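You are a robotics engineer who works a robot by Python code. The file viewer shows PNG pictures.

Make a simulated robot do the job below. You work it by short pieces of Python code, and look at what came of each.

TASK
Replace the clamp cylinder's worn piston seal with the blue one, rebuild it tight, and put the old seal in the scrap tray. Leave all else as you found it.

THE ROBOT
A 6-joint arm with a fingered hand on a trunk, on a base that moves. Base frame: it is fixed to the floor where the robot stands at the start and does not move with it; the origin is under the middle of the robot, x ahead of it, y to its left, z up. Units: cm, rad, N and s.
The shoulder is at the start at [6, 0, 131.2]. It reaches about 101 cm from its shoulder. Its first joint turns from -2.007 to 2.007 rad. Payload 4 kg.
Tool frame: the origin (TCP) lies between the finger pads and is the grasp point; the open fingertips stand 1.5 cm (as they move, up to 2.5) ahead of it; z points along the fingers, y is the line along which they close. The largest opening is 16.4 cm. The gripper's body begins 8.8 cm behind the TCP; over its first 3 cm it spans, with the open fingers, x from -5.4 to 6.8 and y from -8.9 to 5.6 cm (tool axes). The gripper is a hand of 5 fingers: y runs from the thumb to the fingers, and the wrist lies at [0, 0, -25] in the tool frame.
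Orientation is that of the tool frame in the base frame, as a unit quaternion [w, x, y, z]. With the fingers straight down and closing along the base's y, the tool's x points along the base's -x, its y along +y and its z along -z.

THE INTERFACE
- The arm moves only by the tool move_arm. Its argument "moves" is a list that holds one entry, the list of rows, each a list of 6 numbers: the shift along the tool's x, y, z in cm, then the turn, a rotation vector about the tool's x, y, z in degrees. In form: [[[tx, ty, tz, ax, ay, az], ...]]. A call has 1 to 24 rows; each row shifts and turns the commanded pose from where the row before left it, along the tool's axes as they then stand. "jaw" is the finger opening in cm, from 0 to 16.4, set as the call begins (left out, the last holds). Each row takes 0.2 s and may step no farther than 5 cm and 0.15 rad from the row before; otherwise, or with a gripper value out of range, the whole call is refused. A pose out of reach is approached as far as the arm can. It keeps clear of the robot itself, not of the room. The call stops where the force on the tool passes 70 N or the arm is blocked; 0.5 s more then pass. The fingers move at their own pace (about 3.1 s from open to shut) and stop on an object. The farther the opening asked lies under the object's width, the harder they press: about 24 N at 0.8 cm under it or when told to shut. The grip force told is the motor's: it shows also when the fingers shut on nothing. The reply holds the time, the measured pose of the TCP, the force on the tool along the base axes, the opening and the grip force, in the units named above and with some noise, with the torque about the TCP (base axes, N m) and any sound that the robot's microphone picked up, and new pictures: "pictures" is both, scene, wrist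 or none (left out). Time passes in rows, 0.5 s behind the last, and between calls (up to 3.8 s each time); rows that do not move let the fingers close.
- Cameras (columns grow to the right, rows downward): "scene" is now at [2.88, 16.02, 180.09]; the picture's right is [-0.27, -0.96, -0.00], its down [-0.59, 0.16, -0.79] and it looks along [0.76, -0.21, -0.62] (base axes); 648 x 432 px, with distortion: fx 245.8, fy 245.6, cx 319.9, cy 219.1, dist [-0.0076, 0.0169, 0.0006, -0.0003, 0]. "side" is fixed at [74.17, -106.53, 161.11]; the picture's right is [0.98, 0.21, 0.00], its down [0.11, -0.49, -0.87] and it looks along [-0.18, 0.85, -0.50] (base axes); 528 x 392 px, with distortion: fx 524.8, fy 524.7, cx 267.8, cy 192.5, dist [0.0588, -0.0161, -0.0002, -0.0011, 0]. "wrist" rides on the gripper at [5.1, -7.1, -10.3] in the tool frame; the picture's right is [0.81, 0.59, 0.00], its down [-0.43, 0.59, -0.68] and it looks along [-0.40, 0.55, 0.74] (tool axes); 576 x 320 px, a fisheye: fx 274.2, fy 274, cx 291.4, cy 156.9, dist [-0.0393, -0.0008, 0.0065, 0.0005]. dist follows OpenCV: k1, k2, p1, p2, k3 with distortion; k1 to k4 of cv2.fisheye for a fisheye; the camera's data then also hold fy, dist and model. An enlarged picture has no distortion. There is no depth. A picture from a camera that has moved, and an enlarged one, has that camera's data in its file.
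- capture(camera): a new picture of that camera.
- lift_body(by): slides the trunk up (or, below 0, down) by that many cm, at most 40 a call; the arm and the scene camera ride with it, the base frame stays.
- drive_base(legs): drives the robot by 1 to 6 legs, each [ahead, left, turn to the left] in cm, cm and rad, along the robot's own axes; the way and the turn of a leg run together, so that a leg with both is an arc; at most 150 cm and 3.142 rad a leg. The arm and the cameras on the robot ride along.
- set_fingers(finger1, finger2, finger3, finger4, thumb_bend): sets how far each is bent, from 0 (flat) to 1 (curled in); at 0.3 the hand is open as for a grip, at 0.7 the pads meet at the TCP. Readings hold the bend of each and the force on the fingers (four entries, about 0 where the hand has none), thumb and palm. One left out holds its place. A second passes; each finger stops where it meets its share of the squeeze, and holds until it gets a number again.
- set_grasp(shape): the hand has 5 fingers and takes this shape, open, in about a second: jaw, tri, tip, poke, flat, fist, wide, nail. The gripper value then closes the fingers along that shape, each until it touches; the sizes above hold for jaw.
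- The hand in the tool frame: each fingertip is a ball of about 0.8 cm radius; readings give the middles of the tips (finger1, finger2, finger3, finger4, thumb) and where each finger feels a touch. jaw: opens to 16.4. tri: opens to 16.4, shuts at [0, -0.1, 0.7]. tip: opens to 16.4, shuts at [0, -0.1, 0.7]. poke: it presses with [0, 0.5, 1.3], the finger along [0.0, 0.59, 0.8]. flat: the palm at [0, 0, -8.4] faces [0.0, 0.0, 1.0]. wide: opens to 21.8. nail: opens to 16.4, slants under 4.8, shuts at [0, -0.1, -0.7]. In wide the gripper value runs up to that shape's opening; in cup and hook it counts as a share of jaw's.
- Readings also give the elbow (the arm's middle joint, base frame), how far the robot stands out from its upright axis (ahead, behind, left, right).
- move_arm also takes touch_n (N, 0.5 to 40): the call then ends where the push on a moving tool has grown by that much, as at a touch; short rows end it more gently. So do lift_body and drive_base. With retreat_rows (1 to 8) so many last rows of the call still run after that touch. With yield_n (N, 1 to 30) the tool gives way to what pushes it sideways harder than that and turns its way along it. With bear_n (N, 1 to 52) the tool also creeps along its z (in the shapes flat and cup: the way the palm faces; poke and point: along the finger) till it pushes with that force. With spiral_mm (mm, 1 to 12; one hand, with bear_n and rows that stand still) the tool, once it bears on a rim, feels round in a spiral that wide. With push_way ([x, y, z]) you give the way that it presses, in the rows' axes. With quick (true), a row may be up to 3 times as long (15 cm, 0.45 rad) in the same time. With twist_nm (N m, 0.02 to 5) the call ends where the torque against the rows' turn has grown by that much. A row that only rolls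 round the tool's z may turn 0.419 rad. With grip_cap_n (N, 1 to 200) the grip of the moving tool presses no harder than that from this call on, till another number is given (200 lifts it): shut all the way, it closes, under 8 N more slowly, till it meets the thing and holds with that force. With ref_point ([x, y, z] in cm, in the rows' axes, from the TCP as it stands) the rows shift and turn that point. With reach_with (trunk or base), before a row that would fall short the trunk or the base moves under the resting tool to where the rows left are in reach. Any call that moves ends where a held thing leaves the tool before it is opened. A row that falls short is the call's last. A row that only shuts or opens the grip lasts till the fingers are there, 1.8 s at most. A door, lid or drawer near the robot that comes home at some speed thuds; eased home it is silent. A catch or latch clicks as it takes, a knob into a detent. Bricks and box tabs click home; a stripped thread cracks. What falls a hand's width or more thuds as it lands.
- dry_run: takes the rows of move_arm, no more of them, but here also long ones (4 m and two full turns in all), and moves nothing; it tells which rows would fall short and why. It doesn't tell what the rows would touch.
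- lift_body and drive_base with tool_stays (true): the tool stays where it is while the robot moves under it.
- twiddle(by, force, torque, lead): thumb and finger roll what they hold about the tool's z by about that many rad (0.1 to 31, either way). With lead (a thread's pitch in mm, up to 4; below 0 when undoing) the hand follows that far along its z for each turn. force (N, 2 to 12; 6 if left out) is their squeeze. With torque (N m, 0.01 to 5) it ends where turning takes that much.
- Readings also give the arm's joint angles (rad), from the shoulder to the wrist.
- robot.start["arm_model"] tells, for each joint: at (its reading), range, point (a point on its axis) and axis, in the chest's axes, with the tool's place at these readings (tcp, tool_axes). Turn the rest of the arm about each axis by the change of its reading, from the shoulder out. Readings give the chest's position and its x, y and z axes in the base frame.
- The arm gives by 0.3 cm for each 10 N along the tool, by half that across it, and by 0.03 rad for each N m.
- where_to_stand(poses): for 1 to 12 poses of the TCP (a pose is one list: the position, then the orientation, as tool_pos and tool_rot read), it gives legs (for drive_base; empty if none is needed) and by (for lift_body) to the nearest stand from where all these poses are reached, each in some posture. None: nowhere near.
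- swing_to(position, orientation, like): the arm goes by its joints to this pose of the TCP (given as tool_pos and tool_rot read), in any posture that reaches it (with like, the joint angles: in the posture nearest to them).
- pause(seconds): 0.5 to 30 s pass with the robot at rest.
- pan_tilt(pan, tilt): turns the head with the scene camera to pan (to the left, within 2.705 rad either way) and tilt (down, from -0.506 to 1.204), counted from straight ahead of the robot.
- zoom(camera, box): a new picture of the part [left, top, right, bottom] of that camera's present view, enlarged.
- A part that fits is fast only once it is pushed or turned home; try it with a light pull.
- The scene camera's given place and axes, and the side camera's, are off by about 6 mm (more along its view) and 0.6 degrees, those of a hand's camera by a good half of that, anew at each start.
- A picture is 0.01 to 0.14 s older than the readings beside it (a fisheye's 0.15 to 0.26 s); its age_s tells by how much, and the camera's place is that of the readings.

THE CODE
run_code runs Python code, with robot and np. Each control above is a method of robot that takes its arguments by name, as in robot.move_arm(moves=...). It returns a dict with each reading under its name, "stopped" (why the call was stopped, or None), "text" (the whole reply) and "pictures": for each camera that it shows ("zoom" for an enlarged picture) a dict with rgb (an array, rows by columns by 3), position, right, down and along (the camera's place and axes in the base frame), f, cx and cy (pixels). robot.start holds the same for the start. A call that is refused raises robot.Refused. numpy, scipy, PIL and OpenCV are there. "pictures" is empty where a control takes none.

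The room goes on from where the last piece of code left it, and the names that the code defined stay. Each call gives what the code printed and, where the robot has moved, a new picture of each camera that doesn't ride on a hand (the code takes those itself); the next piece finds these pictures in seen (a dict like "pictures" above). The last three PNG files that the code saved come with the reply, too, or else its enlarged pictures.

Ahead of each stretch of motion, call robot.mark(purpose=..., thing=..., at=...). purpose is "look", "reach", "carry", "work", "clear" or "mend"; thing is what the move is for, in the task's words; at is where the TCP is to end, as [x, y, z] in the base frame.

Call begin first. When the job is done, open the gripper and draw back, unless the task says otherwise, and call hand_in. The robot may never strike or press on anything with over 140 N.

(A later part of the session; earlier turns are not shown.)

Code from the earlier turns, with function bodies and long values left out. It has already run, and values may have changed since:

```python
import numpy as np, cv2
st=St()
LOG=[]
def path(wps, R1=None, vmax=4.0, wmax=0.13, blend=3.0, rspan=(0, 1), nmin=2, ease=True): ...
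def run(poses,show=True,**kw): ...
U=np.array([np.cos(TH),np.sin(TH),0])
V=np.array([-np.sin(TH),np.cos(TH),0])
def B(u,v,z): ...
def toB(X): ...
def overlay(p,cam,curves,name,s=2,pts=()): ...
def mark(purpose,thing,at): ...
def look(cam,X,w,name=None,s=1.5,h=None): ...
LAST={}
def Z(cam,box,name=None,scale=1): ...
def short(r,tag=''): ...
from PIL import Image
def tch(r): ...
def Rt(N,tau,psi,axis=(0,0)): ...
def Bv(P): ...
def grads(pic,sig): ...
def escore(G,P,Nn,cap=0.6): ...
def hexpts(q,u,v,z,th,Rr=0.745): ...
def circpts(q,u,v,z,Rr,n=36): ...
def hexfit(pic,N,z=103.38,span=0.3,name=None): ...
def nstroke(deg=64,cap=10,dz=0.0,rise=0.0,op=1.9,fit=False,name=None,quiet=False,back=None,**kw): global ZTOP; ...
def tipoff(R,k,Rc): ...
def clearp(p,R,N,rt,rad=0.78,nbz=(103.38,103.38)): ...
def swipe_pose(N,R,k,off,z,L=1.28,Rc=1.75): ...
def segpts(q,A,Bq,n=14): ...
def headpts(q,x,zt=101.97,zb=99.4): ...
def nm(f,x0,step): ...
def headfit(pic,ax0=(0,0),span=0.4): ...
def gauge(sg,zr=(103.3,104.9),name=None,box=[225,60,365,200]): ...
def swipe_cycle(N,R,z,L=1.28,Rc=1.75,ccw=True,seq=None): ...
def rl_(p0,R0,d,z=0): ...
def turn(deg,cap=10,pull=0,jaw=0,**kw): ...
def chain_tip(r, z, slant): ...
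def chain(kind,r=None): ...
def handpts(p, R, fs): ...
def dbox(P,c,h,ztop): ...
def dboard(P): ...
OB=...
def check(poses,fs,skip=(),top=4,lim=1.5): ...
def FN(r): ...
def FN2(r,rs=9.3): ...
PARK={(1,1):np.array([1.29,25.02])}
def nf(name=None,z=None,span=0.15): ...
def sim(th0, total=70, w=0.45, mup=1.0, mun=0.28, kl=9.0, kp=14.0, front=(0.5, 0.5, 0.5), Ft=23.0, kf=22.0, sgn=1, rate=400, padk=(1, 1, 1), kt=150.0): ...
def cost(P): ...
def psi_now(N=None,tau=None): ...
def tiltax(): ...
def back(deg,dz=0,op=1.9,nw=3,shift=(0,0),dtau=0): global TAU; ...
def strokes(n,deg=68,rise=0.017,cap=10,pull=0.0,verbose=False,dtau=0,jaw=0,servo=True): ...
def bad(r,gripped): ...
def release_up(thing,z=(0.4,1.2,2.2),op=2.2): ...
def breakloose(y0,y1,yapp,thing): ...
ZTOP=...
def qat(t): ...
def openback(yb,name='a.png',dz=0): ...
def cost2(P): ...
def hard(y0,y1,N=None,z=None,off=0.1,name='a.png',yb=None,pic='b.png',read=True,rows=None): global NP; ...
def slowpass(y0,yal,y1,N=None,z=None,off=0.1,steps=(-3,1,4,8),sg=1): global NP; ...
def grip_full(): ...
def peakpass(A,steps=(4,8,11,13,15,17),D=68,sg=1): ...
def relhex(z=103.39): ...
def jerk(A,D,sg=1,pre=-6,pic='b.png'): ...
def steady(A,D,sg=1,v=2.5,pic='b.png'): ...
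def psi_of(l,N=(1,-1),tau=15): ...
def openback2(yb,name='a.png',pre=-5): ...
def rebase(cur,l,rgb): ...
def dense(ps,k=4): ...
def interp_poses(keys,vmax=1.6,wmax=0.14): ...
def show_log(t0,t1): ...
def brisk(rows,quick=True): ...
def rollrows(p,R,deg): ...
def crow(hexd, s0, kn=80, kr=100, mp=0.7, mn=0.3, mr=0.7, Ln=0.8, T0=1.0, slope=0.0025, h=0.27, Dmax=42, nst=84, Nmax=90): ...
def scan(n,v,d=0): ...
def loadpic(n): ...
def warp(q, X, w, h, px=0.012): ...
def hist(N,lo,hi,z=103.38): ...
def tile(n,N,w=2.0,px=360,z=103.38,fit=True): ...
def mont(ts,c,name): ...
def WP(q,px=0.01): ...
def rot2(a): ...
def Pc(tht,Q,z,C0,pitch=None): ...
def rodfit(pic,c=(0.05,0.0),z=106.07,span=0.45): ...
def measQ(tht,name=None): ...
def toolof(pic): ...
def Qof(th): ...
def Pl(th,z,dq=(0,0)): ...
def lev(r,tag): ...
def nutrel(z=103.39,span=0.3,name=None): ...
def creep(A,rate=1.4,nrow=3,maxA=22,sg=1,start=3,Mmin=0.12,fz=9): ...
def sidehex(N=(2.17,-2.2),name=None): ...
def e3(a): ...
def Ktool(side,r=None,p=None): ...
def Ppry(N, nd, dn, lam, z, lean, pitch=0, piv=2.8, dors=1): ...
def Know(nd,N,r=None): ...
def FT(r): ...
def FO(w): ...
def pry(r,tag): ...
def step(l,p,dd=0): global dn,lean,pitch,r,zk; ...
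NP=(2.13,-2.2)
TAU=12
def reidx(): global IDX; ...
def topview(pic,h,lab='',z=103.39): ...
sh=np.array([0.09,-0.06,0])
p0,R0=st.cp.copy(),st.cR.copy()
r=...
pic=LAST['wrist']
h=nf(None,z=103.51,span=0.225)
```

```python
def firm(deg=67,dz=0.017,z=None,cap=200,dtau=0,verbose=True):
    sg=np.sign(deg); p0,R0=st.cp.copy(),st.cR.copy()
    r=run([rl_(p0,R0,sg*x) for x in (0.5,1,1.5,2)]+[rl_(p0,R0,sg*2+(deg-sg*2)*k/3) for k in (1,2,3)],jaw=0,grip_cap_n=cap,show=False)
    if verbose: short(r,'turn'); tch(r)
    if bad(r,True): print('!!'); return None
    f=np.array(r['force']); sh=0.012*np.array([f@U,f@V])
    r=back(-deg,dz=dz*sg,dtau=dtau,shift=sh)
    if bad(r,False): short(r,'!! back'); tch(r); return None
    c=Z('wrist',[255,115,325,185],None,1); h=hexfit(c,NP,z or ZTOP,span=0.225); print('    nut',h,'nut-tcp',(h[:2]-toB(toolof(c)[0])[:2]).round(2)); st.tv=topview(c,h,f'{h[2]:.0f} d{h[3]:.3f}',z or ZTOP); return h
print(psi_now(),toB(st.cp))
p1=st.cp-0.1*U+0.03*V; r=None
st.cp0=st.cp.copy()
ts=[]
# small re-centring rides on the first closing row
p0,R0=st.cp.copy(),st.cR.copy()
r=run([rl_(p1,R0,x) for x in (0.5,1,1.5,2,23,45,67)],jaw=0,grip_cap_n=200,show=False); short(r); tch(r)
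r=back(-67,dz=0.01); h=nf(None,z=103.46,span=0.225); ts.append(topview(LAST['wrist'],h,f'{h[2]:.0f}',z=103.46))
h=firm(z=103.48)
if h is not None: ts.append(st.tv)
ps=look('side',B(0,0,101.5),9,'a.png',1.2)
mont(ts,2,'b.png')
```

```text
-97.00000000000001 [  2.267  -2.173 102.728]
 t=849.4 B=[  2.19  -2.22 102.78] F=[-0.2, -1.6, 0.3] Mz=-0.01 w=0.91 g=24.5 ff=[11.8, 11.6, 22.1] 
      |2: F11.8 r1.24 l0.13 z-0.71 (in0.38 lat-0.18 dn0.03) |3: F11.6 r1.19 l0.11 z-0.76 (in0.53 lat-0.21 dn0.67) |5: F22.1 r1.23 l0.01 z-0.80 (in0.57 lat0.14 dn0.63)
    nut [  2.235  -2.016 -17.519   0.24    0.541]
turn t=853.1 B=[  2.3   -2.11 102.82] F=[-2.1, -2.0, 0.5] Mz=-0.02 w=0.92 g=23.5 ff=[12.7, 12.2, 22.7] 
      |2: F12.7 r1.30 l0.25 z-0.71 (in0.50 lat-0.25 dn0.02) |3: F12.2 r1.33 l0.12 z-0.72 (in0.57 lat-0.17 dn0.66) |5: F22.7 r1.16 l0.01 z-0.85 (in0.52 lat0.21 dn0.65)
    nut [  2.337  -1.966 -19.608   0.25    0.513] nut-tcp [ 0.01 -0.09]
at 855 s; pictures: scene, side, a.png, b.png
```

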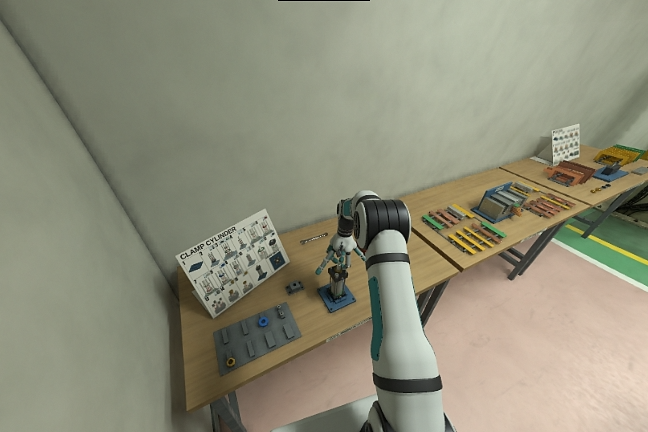

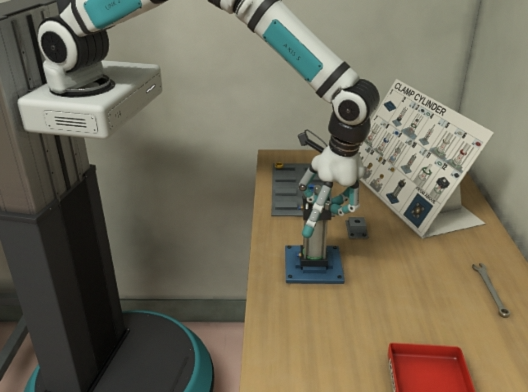

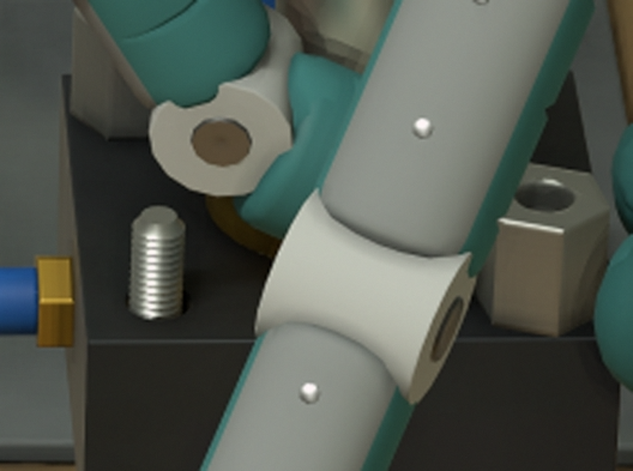

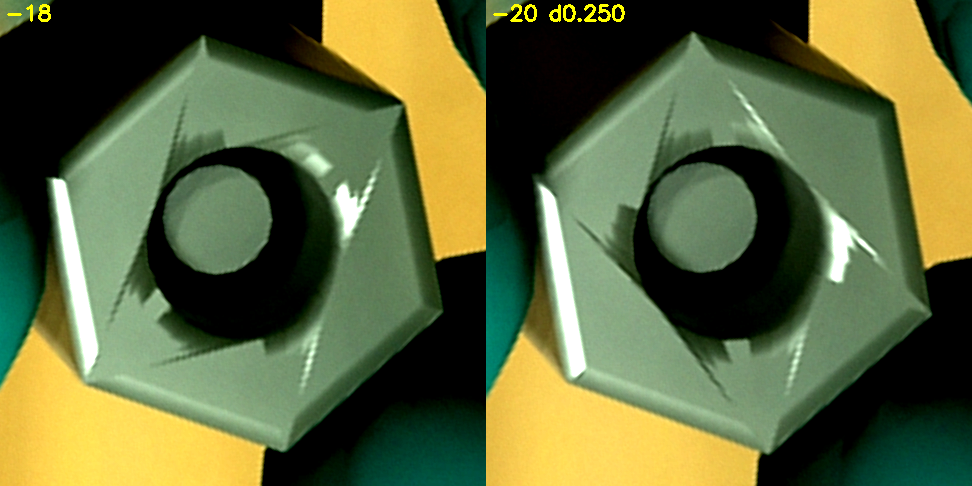

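```python
A3=340
for k in range(10):
    h=firm(z=103.39+(A3+60)/3600,cap=18,dtau=-0.2,verbose=False)
    if h is None: break
    A3+=60; r=LOG[-2]; print('   ',A3,'exp',round(0.165+A3/3600,3),r['force'],r['moment'][2])
print(toB(st.cp),TAU)
```

```text
nut [  2.242  -2.118 -19.557   0.27    0.531] nut-tcp [ 0.06 -0.09]
    400 exp 0.276 [0.1, -1.0, 0.4] -0.02
    nut [  2.199  -2.161 -17.725   0.285   0.555] nut-tcp [-0.02  0.02]
    460 exp 0.293 [-0.8, -1.5, 0.5] -0.03
    nut [  2.23   -1.876 -16.691   0.31    0.558] nut-tcp [-0.04  0.06]
    520 exp 0.309 [-0.2, -1.6, 0.3] -0.03
    nut [  2.117  -2.139 -13.237   0.325   0.524] nut-tcp [ 0.01 -0.02]
    580 exp 0.326 [0.2, 0.9, -0.5] 0.01
    nut [  2.196  -2.055 -14.701   0.36    0.528] nut-tcp [ 0.01 -0.04]
    640 exp 0.343 [-0.1, -0.8, 1.0] -0.02
    nut [  2.209  -2.057 -14.151   0.36    0.549] nut-tcp [-0.04 -0.02]
    700 exp 0.359 [0.7, -0.5, -0.4] 0.03
    nut [  2.119  -2.096 -11.959   0.37    0.535] nut-tcp [ 0.06 -0.08]
    760 exp 0.376 [-0.2, 0.5, 0.7] 0.01
    nut [  2.285  -2.041 -10.073   0.39    0.534] nut-tcp [ 0.1  -0.02]
    820 exp 0.393 [-1.3, 1.1, 0.9] 0.01
    nut [  2.117  -2.086 -10.282   0.41    0.546] nut-tcp [0.02 0.04]
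    880 exp 0.409 [-0.5, -2.2, 0.4] 0.02
    nut [  2.248  -1.937 -12.249   0.43    0.517] nut-tcp [0.01 0.04]
    940 exp 0.426 [1.7, 0.1, 0.1] 0.0
[  2.121  -2.219 102.925] 9.400000000000006
at 892 s; pictures: scene, side, 1127_zoom.png, 1130_zoom.png, 1133_zoom.png
```

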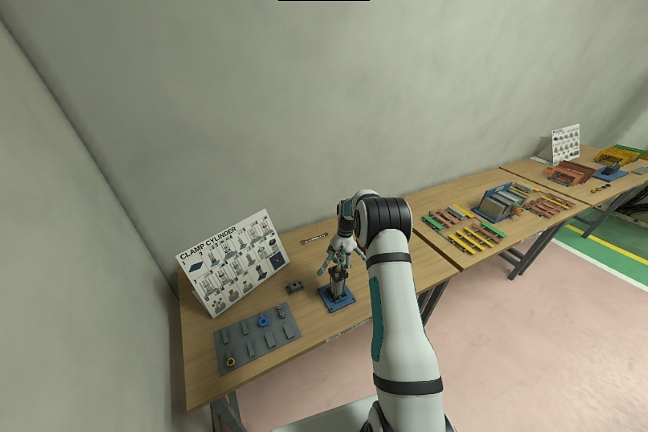

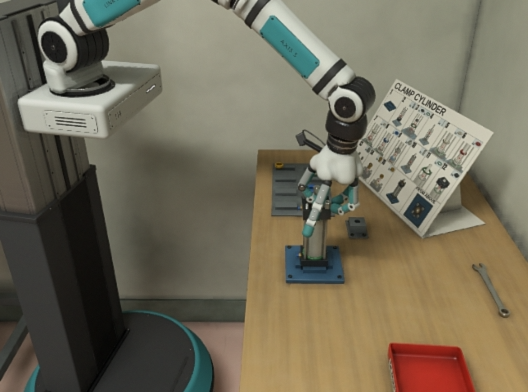

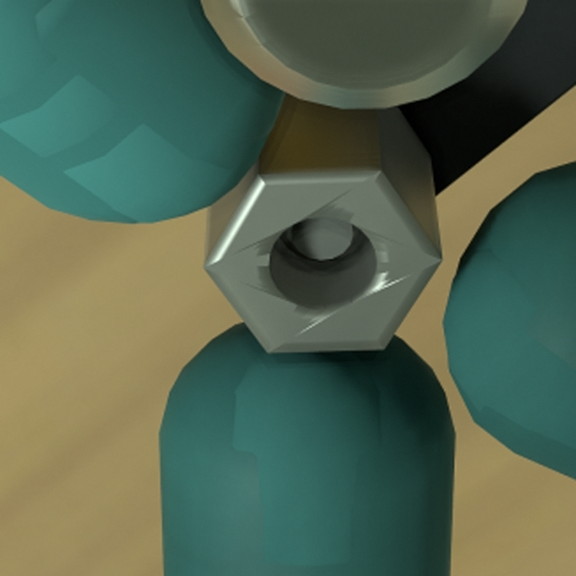

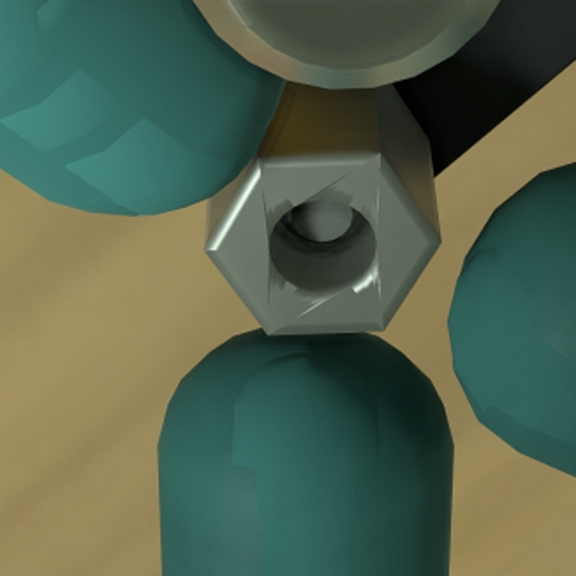

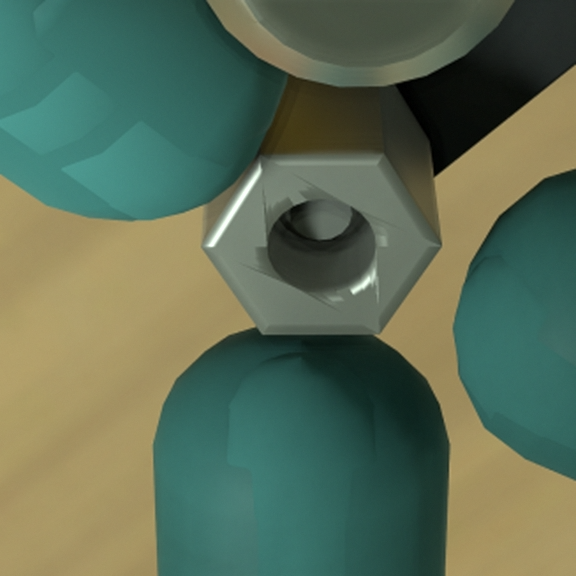

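```python
print(strokes(9,deg=68,rise=0.017,cap=10,dtau=-0.2))
h=nf('a.png',z=103.8,span=0.225); print(toB(st.cp),TAU)
```

```text
9 strokes, t=921.4 Mz mean -0.009 F mean [0.6 0.5 0.2] cp [  2.2   -2.18 103.08] tau 7.6
ok
    nut [  2.221  -2.225 -19.334   0.485   0.478]
[  2.197  -2.177 103.078] 7.60000000000001
at 921 s; pictures: scene, side, a.png
```

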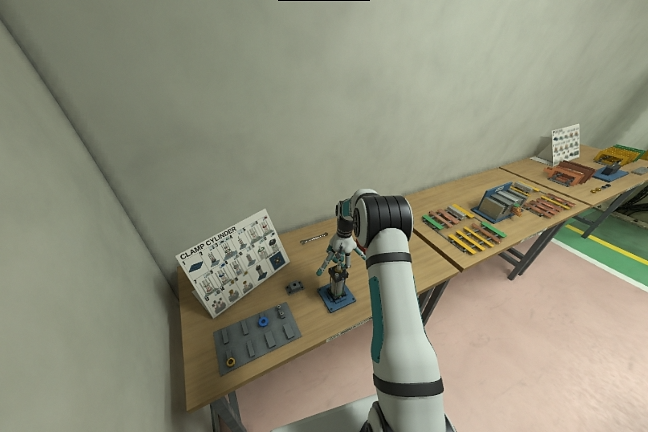

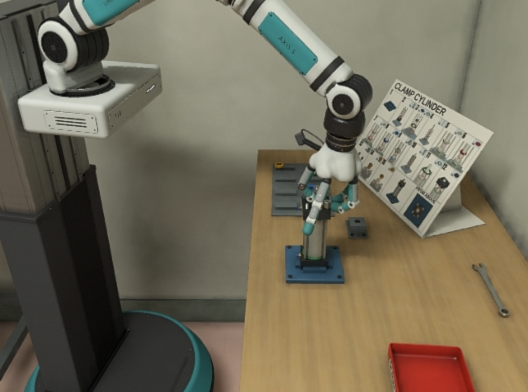

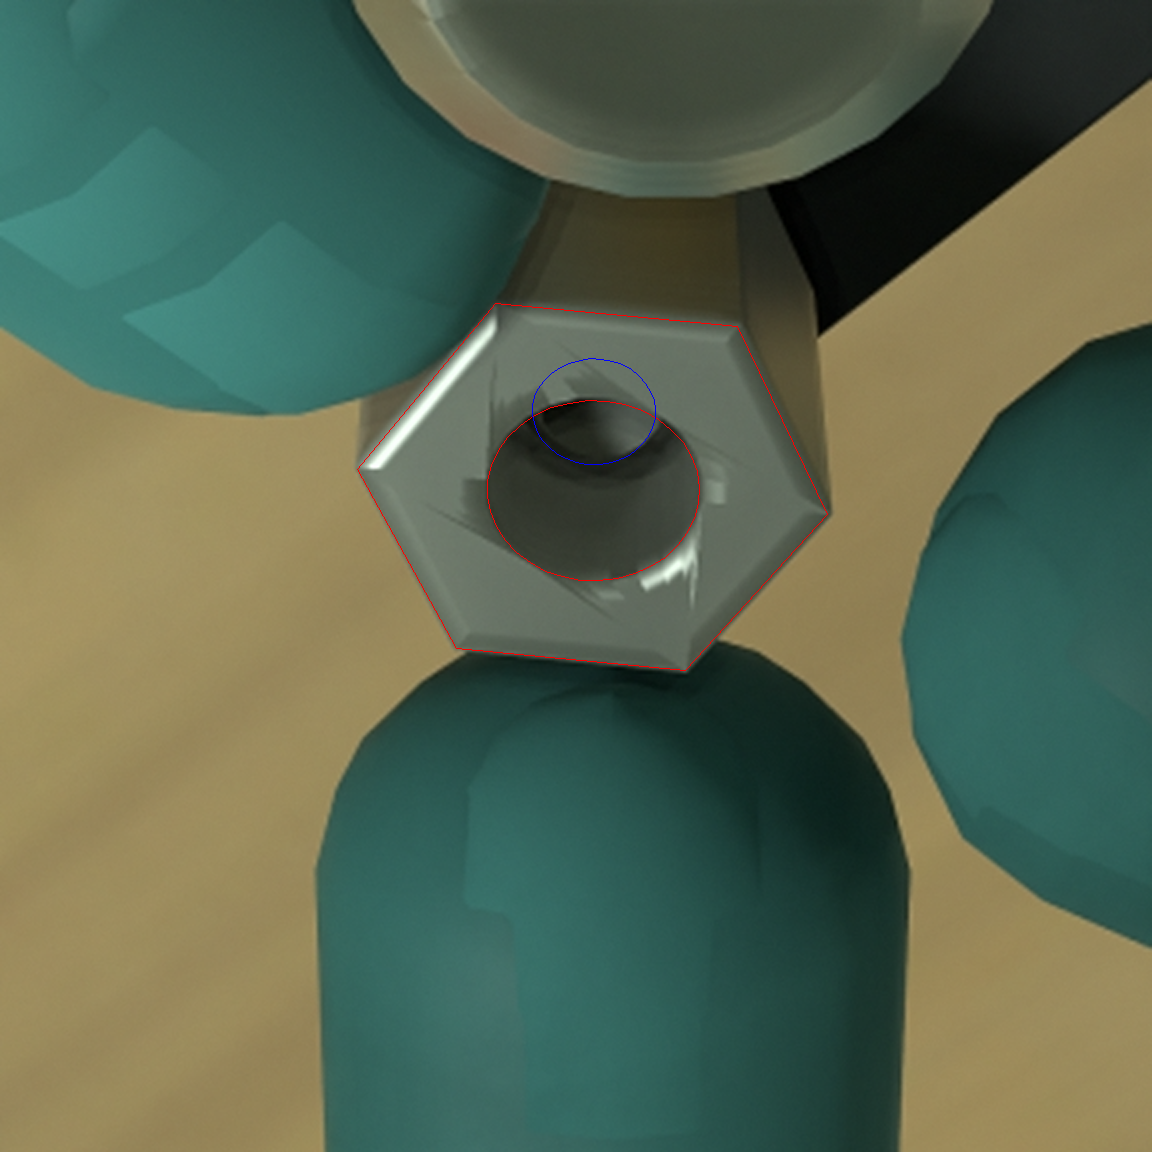

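```python
g=gauge((1,-1),name='a.png')
ps=look('side',B(1.5,-2,102.5),5,'b.png',1.2)
```

```text
gauge: axis [0.22 0.3 ] yaw -0.1 (0.07) nut [ 2.38 -1.87] top 104.033 hex -15 side -0.03 (0.38)
at 921 s; pictures: a.png, b.png
```

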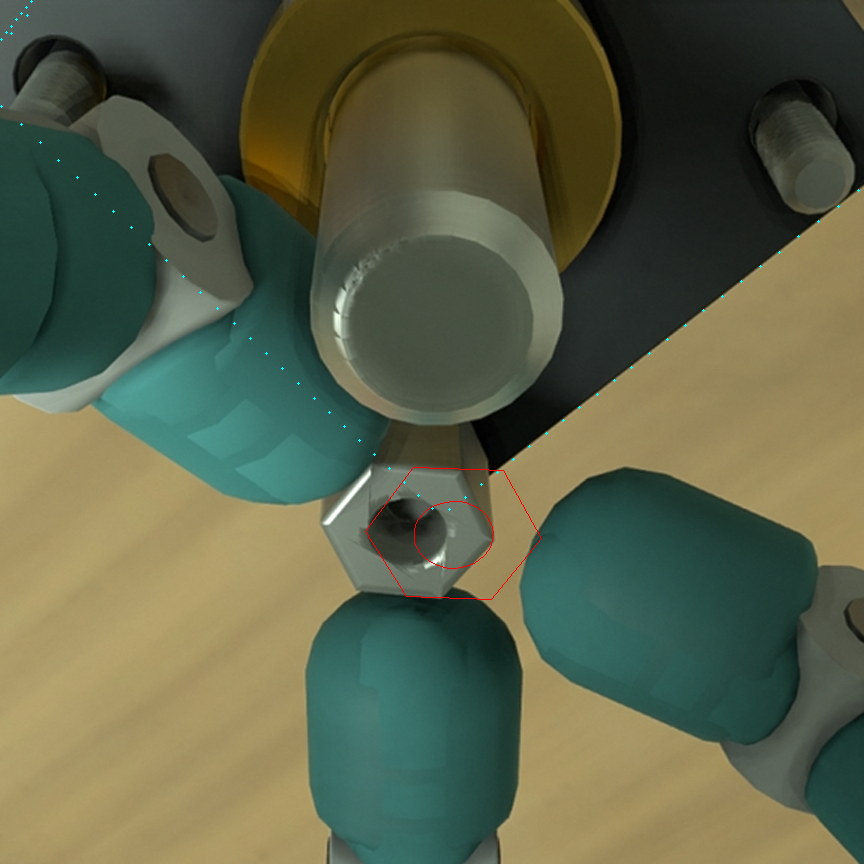

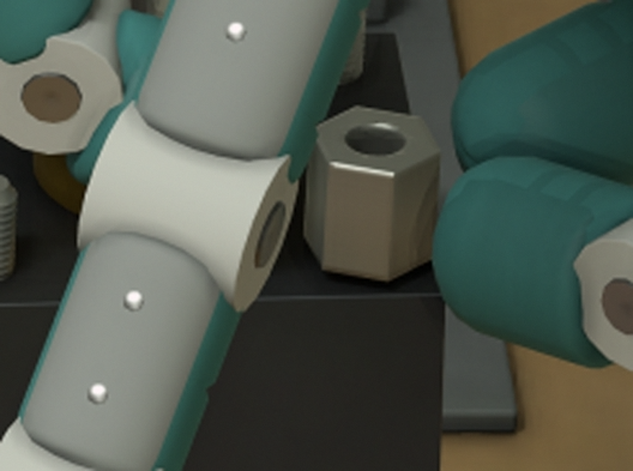

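```python
ps=look('side',B(0,0,100),10,'a.png',1.3)
ps2=look('side',B(0,0,90),10,'b.png',1.3)
old=loadpic(973); a=warp(old,[0,-2.9,101],7.5,6,0.01); b=warp(ps,[0,-2.9,101],7.5,6,0.01); mont([a,b],2,'c.png')
```

```text
at 921 s; pictures: a.png, b.png, c.png
```

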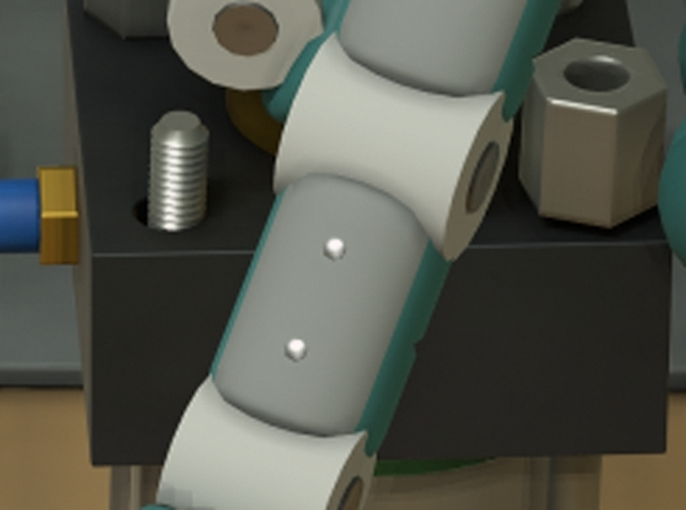

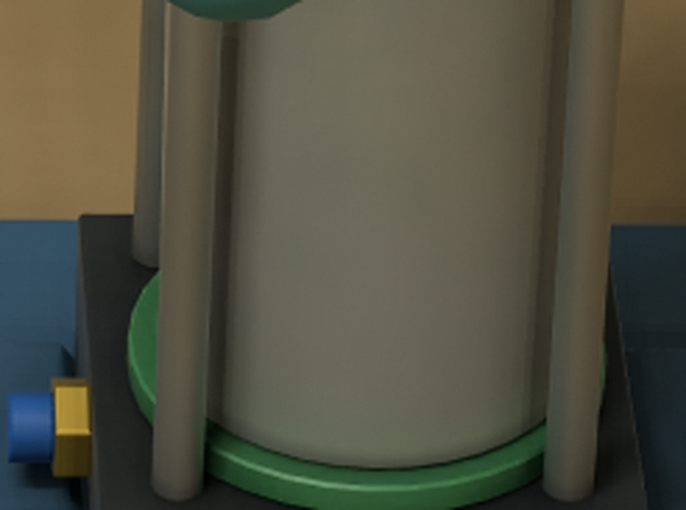

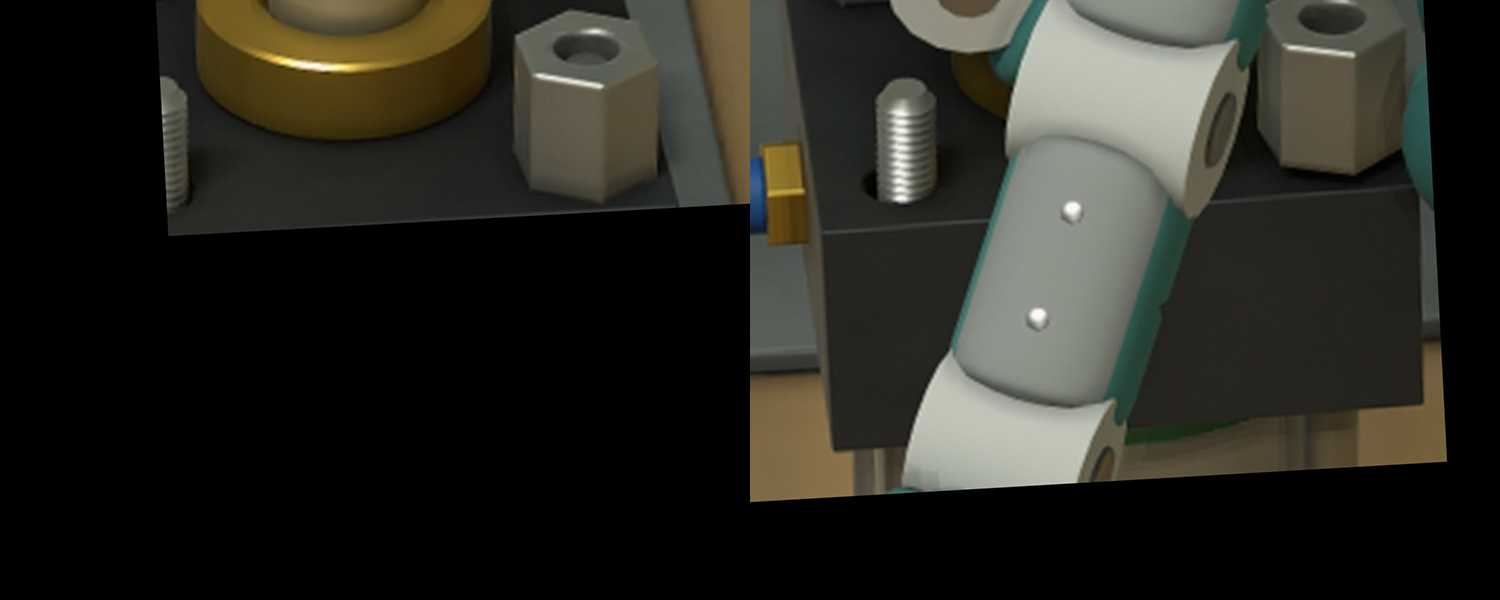

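```python
A3=1301
for k in range(3):
    h=firm(z=103.39+(A3+60)/3600,cap=12,dtau=-0.2,verbose=False)
    if h is None: break
    A3+=60; r=LOG[-2]; print('   ',A3,'exp',round(0.165+A3/3600,3),r['force'],r['moment'][2])
if h is not None: print(strokes(3,deg=68,rise=0.017,cap=12,pull=0.4))
print(toB(st.cp),TAU)
```

```text
nut [  2.136  -2.013 -13.166   0.48    0.525] nut-tcp [-0.14  0.05]
    1361 exp 0.543 [-0.8, -2.0, 1.0] 0.0
    nut [  2.081  -2.136 -11.226   0.555   0.527] nut-tcp [-0.1   0.04]
    1421 exp 0.56 [-0.3, -2.1, -0.3] -0.02
    nut [ 2.15  -2.113 -8.649  0.525  0.5  ] nut-tcp [-0.06 -0.06]
    1481 exp 0.576 [0.1, 0.4, 0.4] -0.04
pull t=933.9 B=[  2.16  -2.12 103.51] F=[0.5, 0.2, -0.1] Mz=-0.01 w=0.95 g=12.1 ff=[7.4, 5.2, 10.4] 
FREE?
free
[  2.177  -2.218 103.529] 7.00000000000001
at 934 s; pictures: scene, side, 1164_zoom.png, 1167_zoom.png, 1170_zoom.png
```

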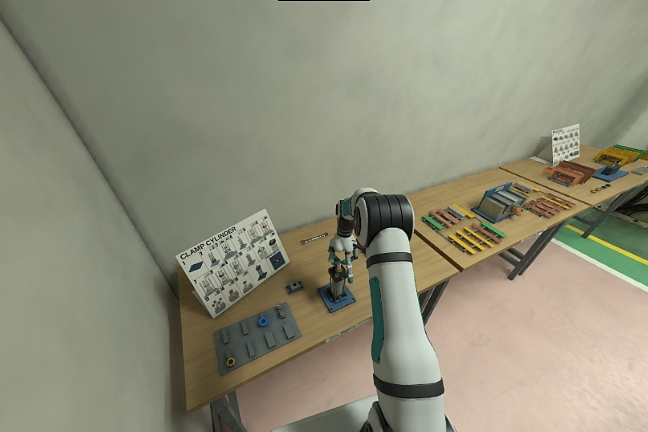

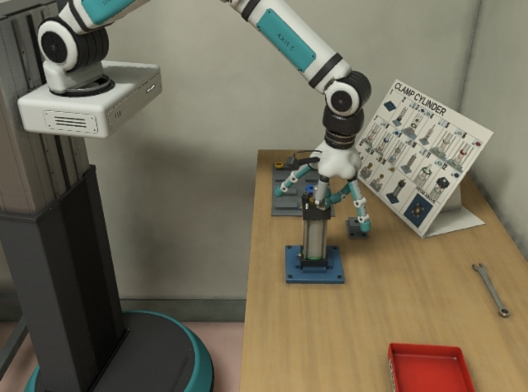

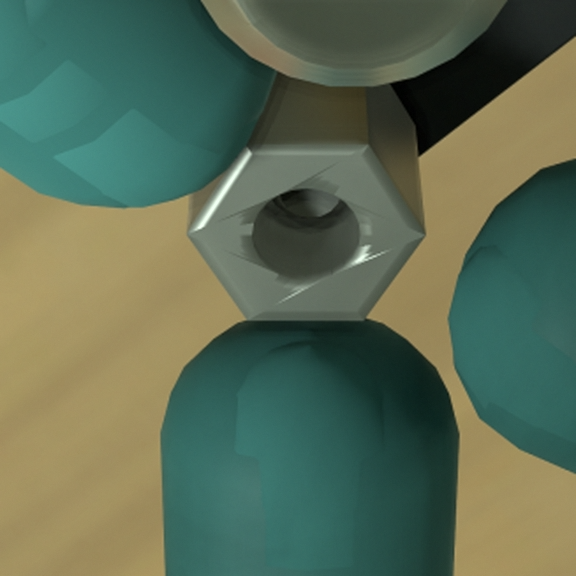

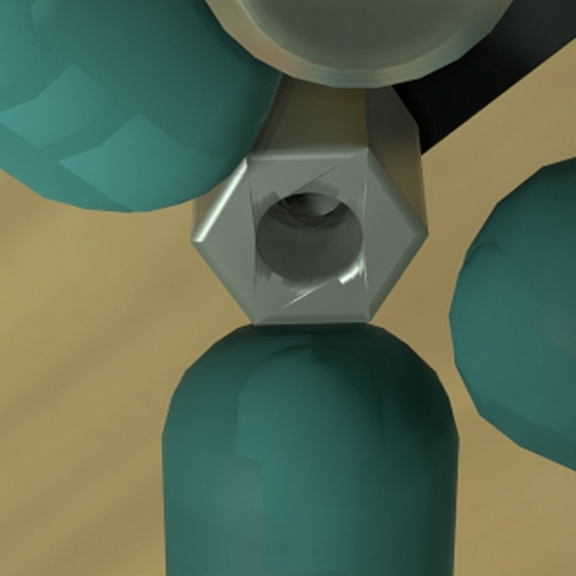

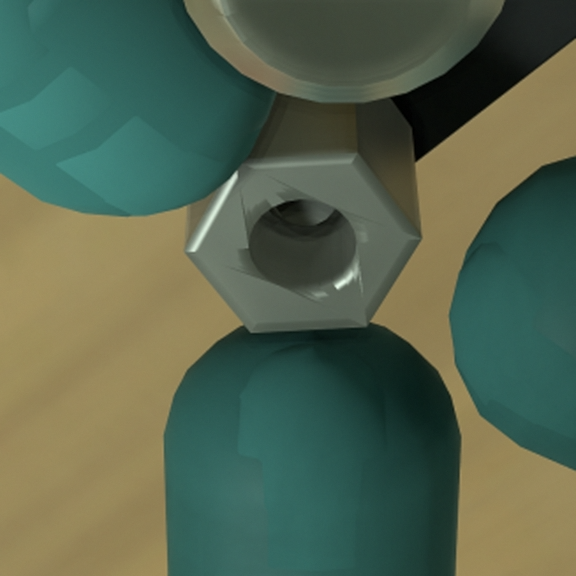

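```python
print(PARK); 
PK3=(-4.3,25.1)
mark('carry','tie-rod nut 3',B(PK3[0],PK3[1],86.9))
p0,R0=st.cp.copy(),st.cR.copy()
r=run([(p0+[0,0,z],R0) for z in (0.3,0.7,1.2,1.8)],touch_n=3,show=False); short(r); tch(r)
ps=look('side',B(1.5,-2,103.5),8,'a.png',1.2)
c=Z('wrist',[225,60,365,200],'b.png',1)
print(psi_now(), r['joint angles'])
```

```text
{(1, 1): array([ 1.29, 25.02]), (-1, -1): array([ 4.46, 25.11])}
 t=935.1 B=[  2.17  -2.26 105.24] F=[0.1, -0.2, -0.5] Mz=0.01 w=0.94 g=11.7 ff=[7.2, 5.0, 10.2] 
      |2: F7.2 r1.29 l0.07 z-0.73 (in0.57 lat-0.19 dn0.10) |3: F5.0 r1.21 l-0.05 z-0.75 (in0.52 lat-0.03 dn0.23) |5: F10.2 r1.20 l-0.05 z-0.78 (in0.48 lat0.26 dn0.18)
-29.000000000000057 [0.211, 0.846, 0.0, 1.374, 0.052, 1.038, -1.51]
at 935 s; pictures: scene, side, a.png, b.png
```

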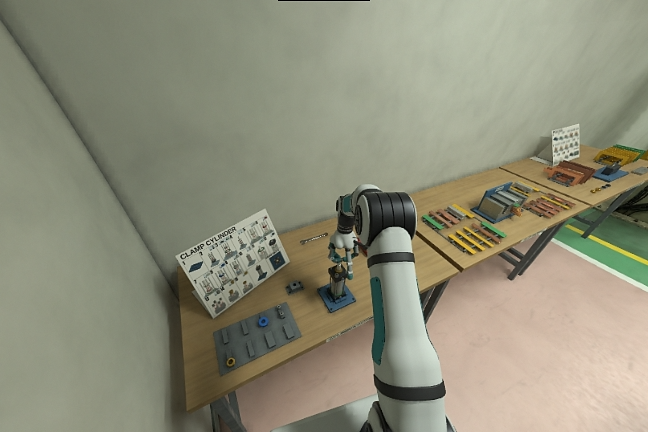

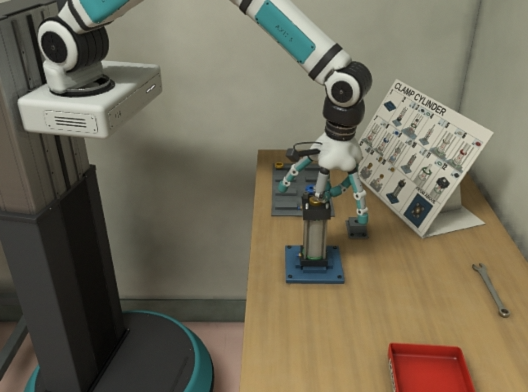

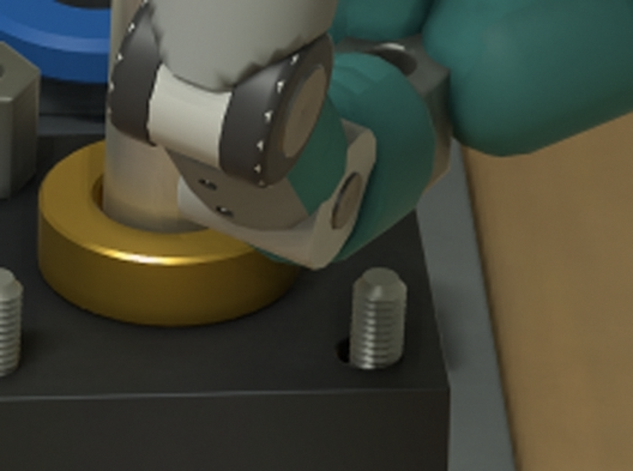

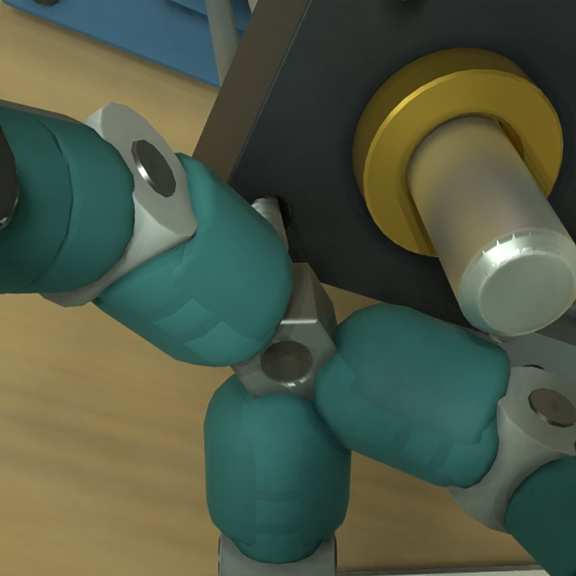

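```python
OB.pop('nut+1-1',None)
print(st.r['fingertips'])
Rset=Rt((1,-1),3,-35)
ps_=path([st.cp+[0,0,4.6],B(-1,14,109.5),B(PK3[0],PK3[1],96),B(PK3[0],PK3[1],88.6)],Rset,vmax=4.0,blend=[2.5,6,5])
print(len(ps_)); check(dense(ps_,2),FN2(1.25,10.0),top=5); check([(B(PK3[0],PK3[1],86.8),Rset)],FN2(1.25,9.4),top=5); check([(B(PK3[0],PK3[1],86.8),Rset)],FN(2.0),top=5)
```

```text
[[8.96, -2.88, 0.48], [0.7, 1.09, -0.73], [-0.67, 1.01, -0.75], [-9.05, -2.93, 0.46], [-0.05, -1.2, -0.78]]
14
  clear: [('rod', 0.56, 'f2', 0)]
  clear: [('bench', -0.11, 'f4', 0), ('ribN0', 0.5, 'f3', 0), ('park1', 0.89, 'f3', 0), ('ribF0', 1.14, 'f3', 0)]
  clear: [('ribN0', 0.55, 'f5', 0), ('park1', 0.56, 'f3', 0), ('ribF0', 0.85, 'f3', 0), ('bench', 1.37, 'f4', 0)]
at 935 s; pictures: none, as the robot has not moved
```

```python
Rset=Rt((1,-1),0.5,-40)
ps_=path([st.cp+[0,0,4.6],B(-1,14,109.5),B(PK3[0],PK3[1],96),B(PK3[0],PK3[1],88.3)],Rset,vmax=4.0,blend=[2.5,6,5])
check([(B(PK3[0],PK3[1],86.8),Rset)],FN2(1.25,9.4),top=5); check([(B(PK3[0],PK3[1],86.8),Rset)],FN(2.0),top=5)
r=run(ps_,show=False); short(r); tch(r)
c=Z('wrist',[205,50,375,220],'b.png',1)
rib=Bv([[-8.95,23.9,86.25],[-2.95,23.9,86.25],[-2.95,26.4,86.25],[-8.95,26.4,86.25],[-8.95,23.9,86.25]])
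overlay(c,'wrist',[np.vstack([np.linspace(a,b,30) for a,b in zip(rib[:-1],rib[1:])])],'b.png',1.5,pts=[B(PK3[0],PK3[1],86.25)])
ps=look('side',B(PK3[0],PK3[1],87.5),9,'a.png',1.2)
```

```text
clear: [('bench', 0.3, 'f4', 0), ('ribN0', 0.52, 'f3', 0), ('park1', 0.77, 'f3', 0), ('ribF0', 1.13, 'f3', 0), ('mat', 1.48, 'f1', 0)]
  clear: [('park1', 0.35, 'f3', 0), ('ribN0', 0.54, 'f5', 0), ('ribF0', 0.81, 'f3', 0)]
 t=938.3 B=[-4.37 25.38 88.51] F=[0.2, -0.2, -0.2] Mz=0.01 w=0.95 g=11.9 ff=[7.8, 4.9, 10.4] 
      |2: F7.8 r1.26 l-0.06 z-0.74 (in0.45 lat-0.09 dn0.22) |3: F4.9 r1.15 l0.08 z-0.80 (in0.60 lat-0.12 dn0.36) |5: F10.4 r1.29 l-0.06 z-0.81 (in0.47 lat0.26 dn0.15)
at 938 s; pictures: scene, side, b.png, a.png
```

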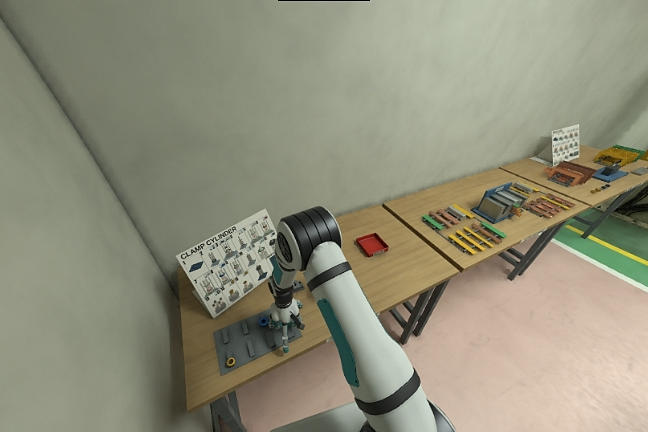

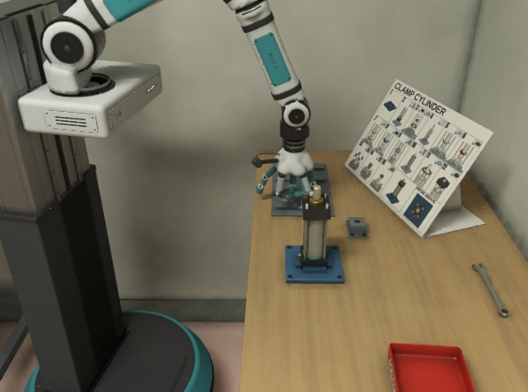

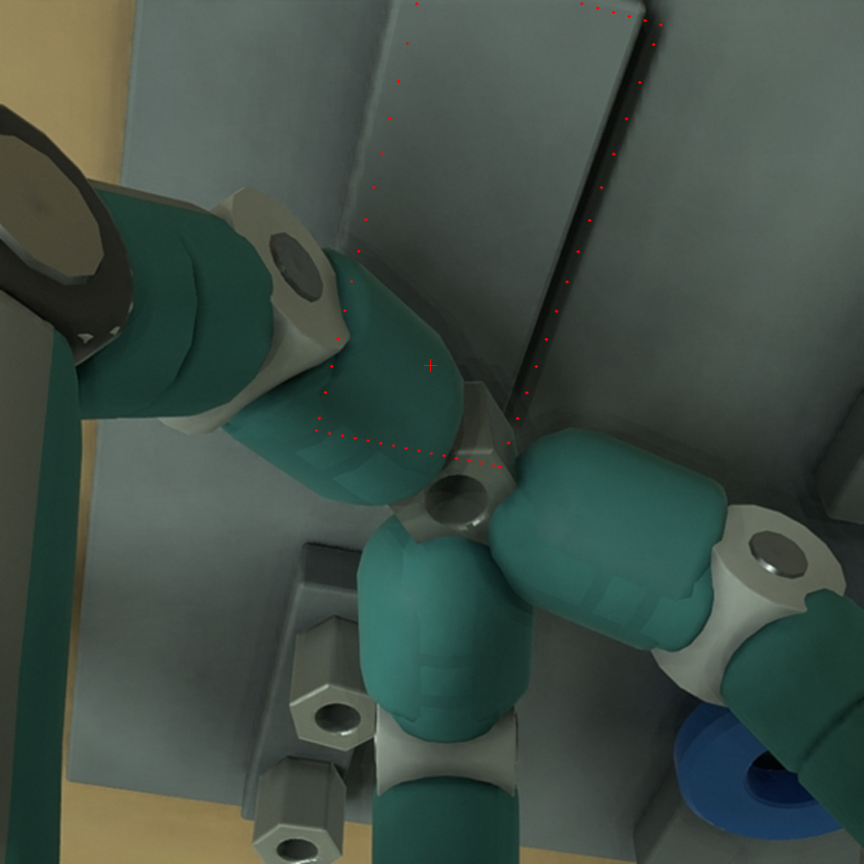

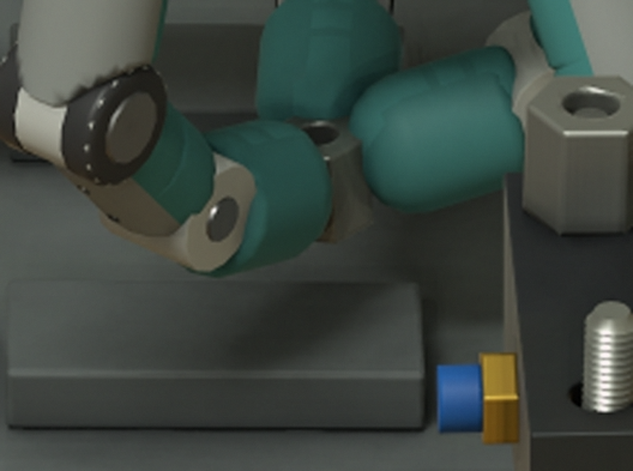

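```python
R0=st.cR.copy()
r=run([(B(-4.45,25.0,z),R0) for z in (87.8,87.4,87.15,86.95,86.8,86.65)],touch_n=1.8,show=False); short(r); tch(r)
ps=look('side',B(PK3[0],PK3[1],87.0),8,'a.png',1.2)
```

```text
t=940.3 B=[-4.78 25.28 86.95] F=[0.7, -0.1, 0.2] Mz=-0.03 w=0.92 g=12.0 ff=[8.6, 4.5, 10.3] stopped in row 6: the force on the tool changed by as much as was asked; the commanded pose now lies on the row's line, as far along as the tool got
      |2: F8.6 r1.22 l-0.04 z-0.81 (in0.45 lat-0.23 dn0.27) |3: F4.5 r1.10 l-0.08 z-0.83 (in0.51 lat0.12 dn0.29) |5: F10.3 r1.27 l-0.01 z-0.74 (in0.42 lat0.17 dn0.12)
at 940 s; pictures: scene, side, a.png
```

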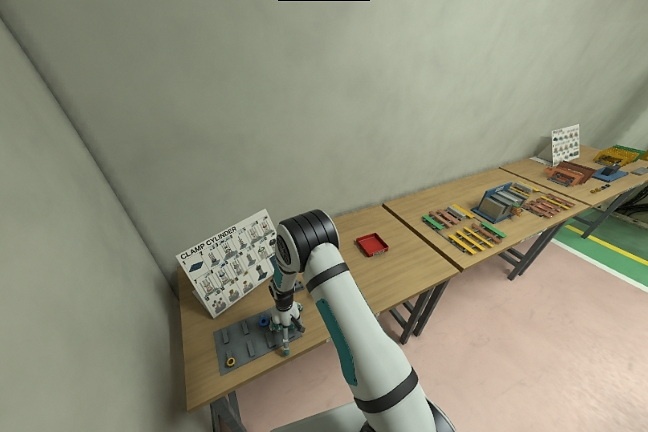

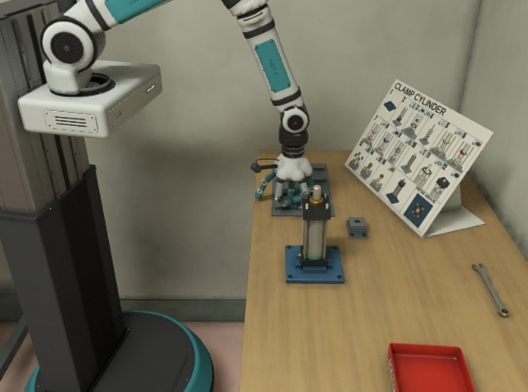

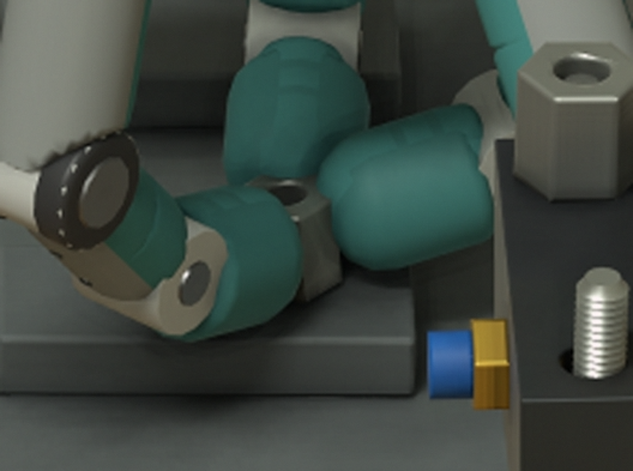

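```python
r=release_up('tie-rod nut 3',z=(0.4,1.2,2.4),op=2.1)
c=Z('wrist',[235,85,345,195],None,1); h=hexfit(c,(-4.5,25.2),87.66,span=0.45,name='b.png'); print(h)
ps=look('side',B(PK3[0],PK3[1],87.0),8,'a.png',1.2)
ps=look('side',B(0,0,101.5),10,'c.png',1.3); print(hexfit(ps,(-2.1,2.1),103.39,span=0.3), headfit(ps))
```

```text
t=942.4 B=[-4.64 25.17 89.24] F=[0.3, 0.0, 0.0] Mz=0.05 w=2.03 g=0.1 ff=[0.0, 0.1, 0.1] 
[ -4.804  25.4   -15.717   0.815   0.31 ]
[-2.198  1.961  3.323  0.505  0.367] (array([-0.117,  0.204,  0.048]), np.float64(0.14059815444430698))
at 942 s; pictures: scene, side, b.png, a.png, c.png
```

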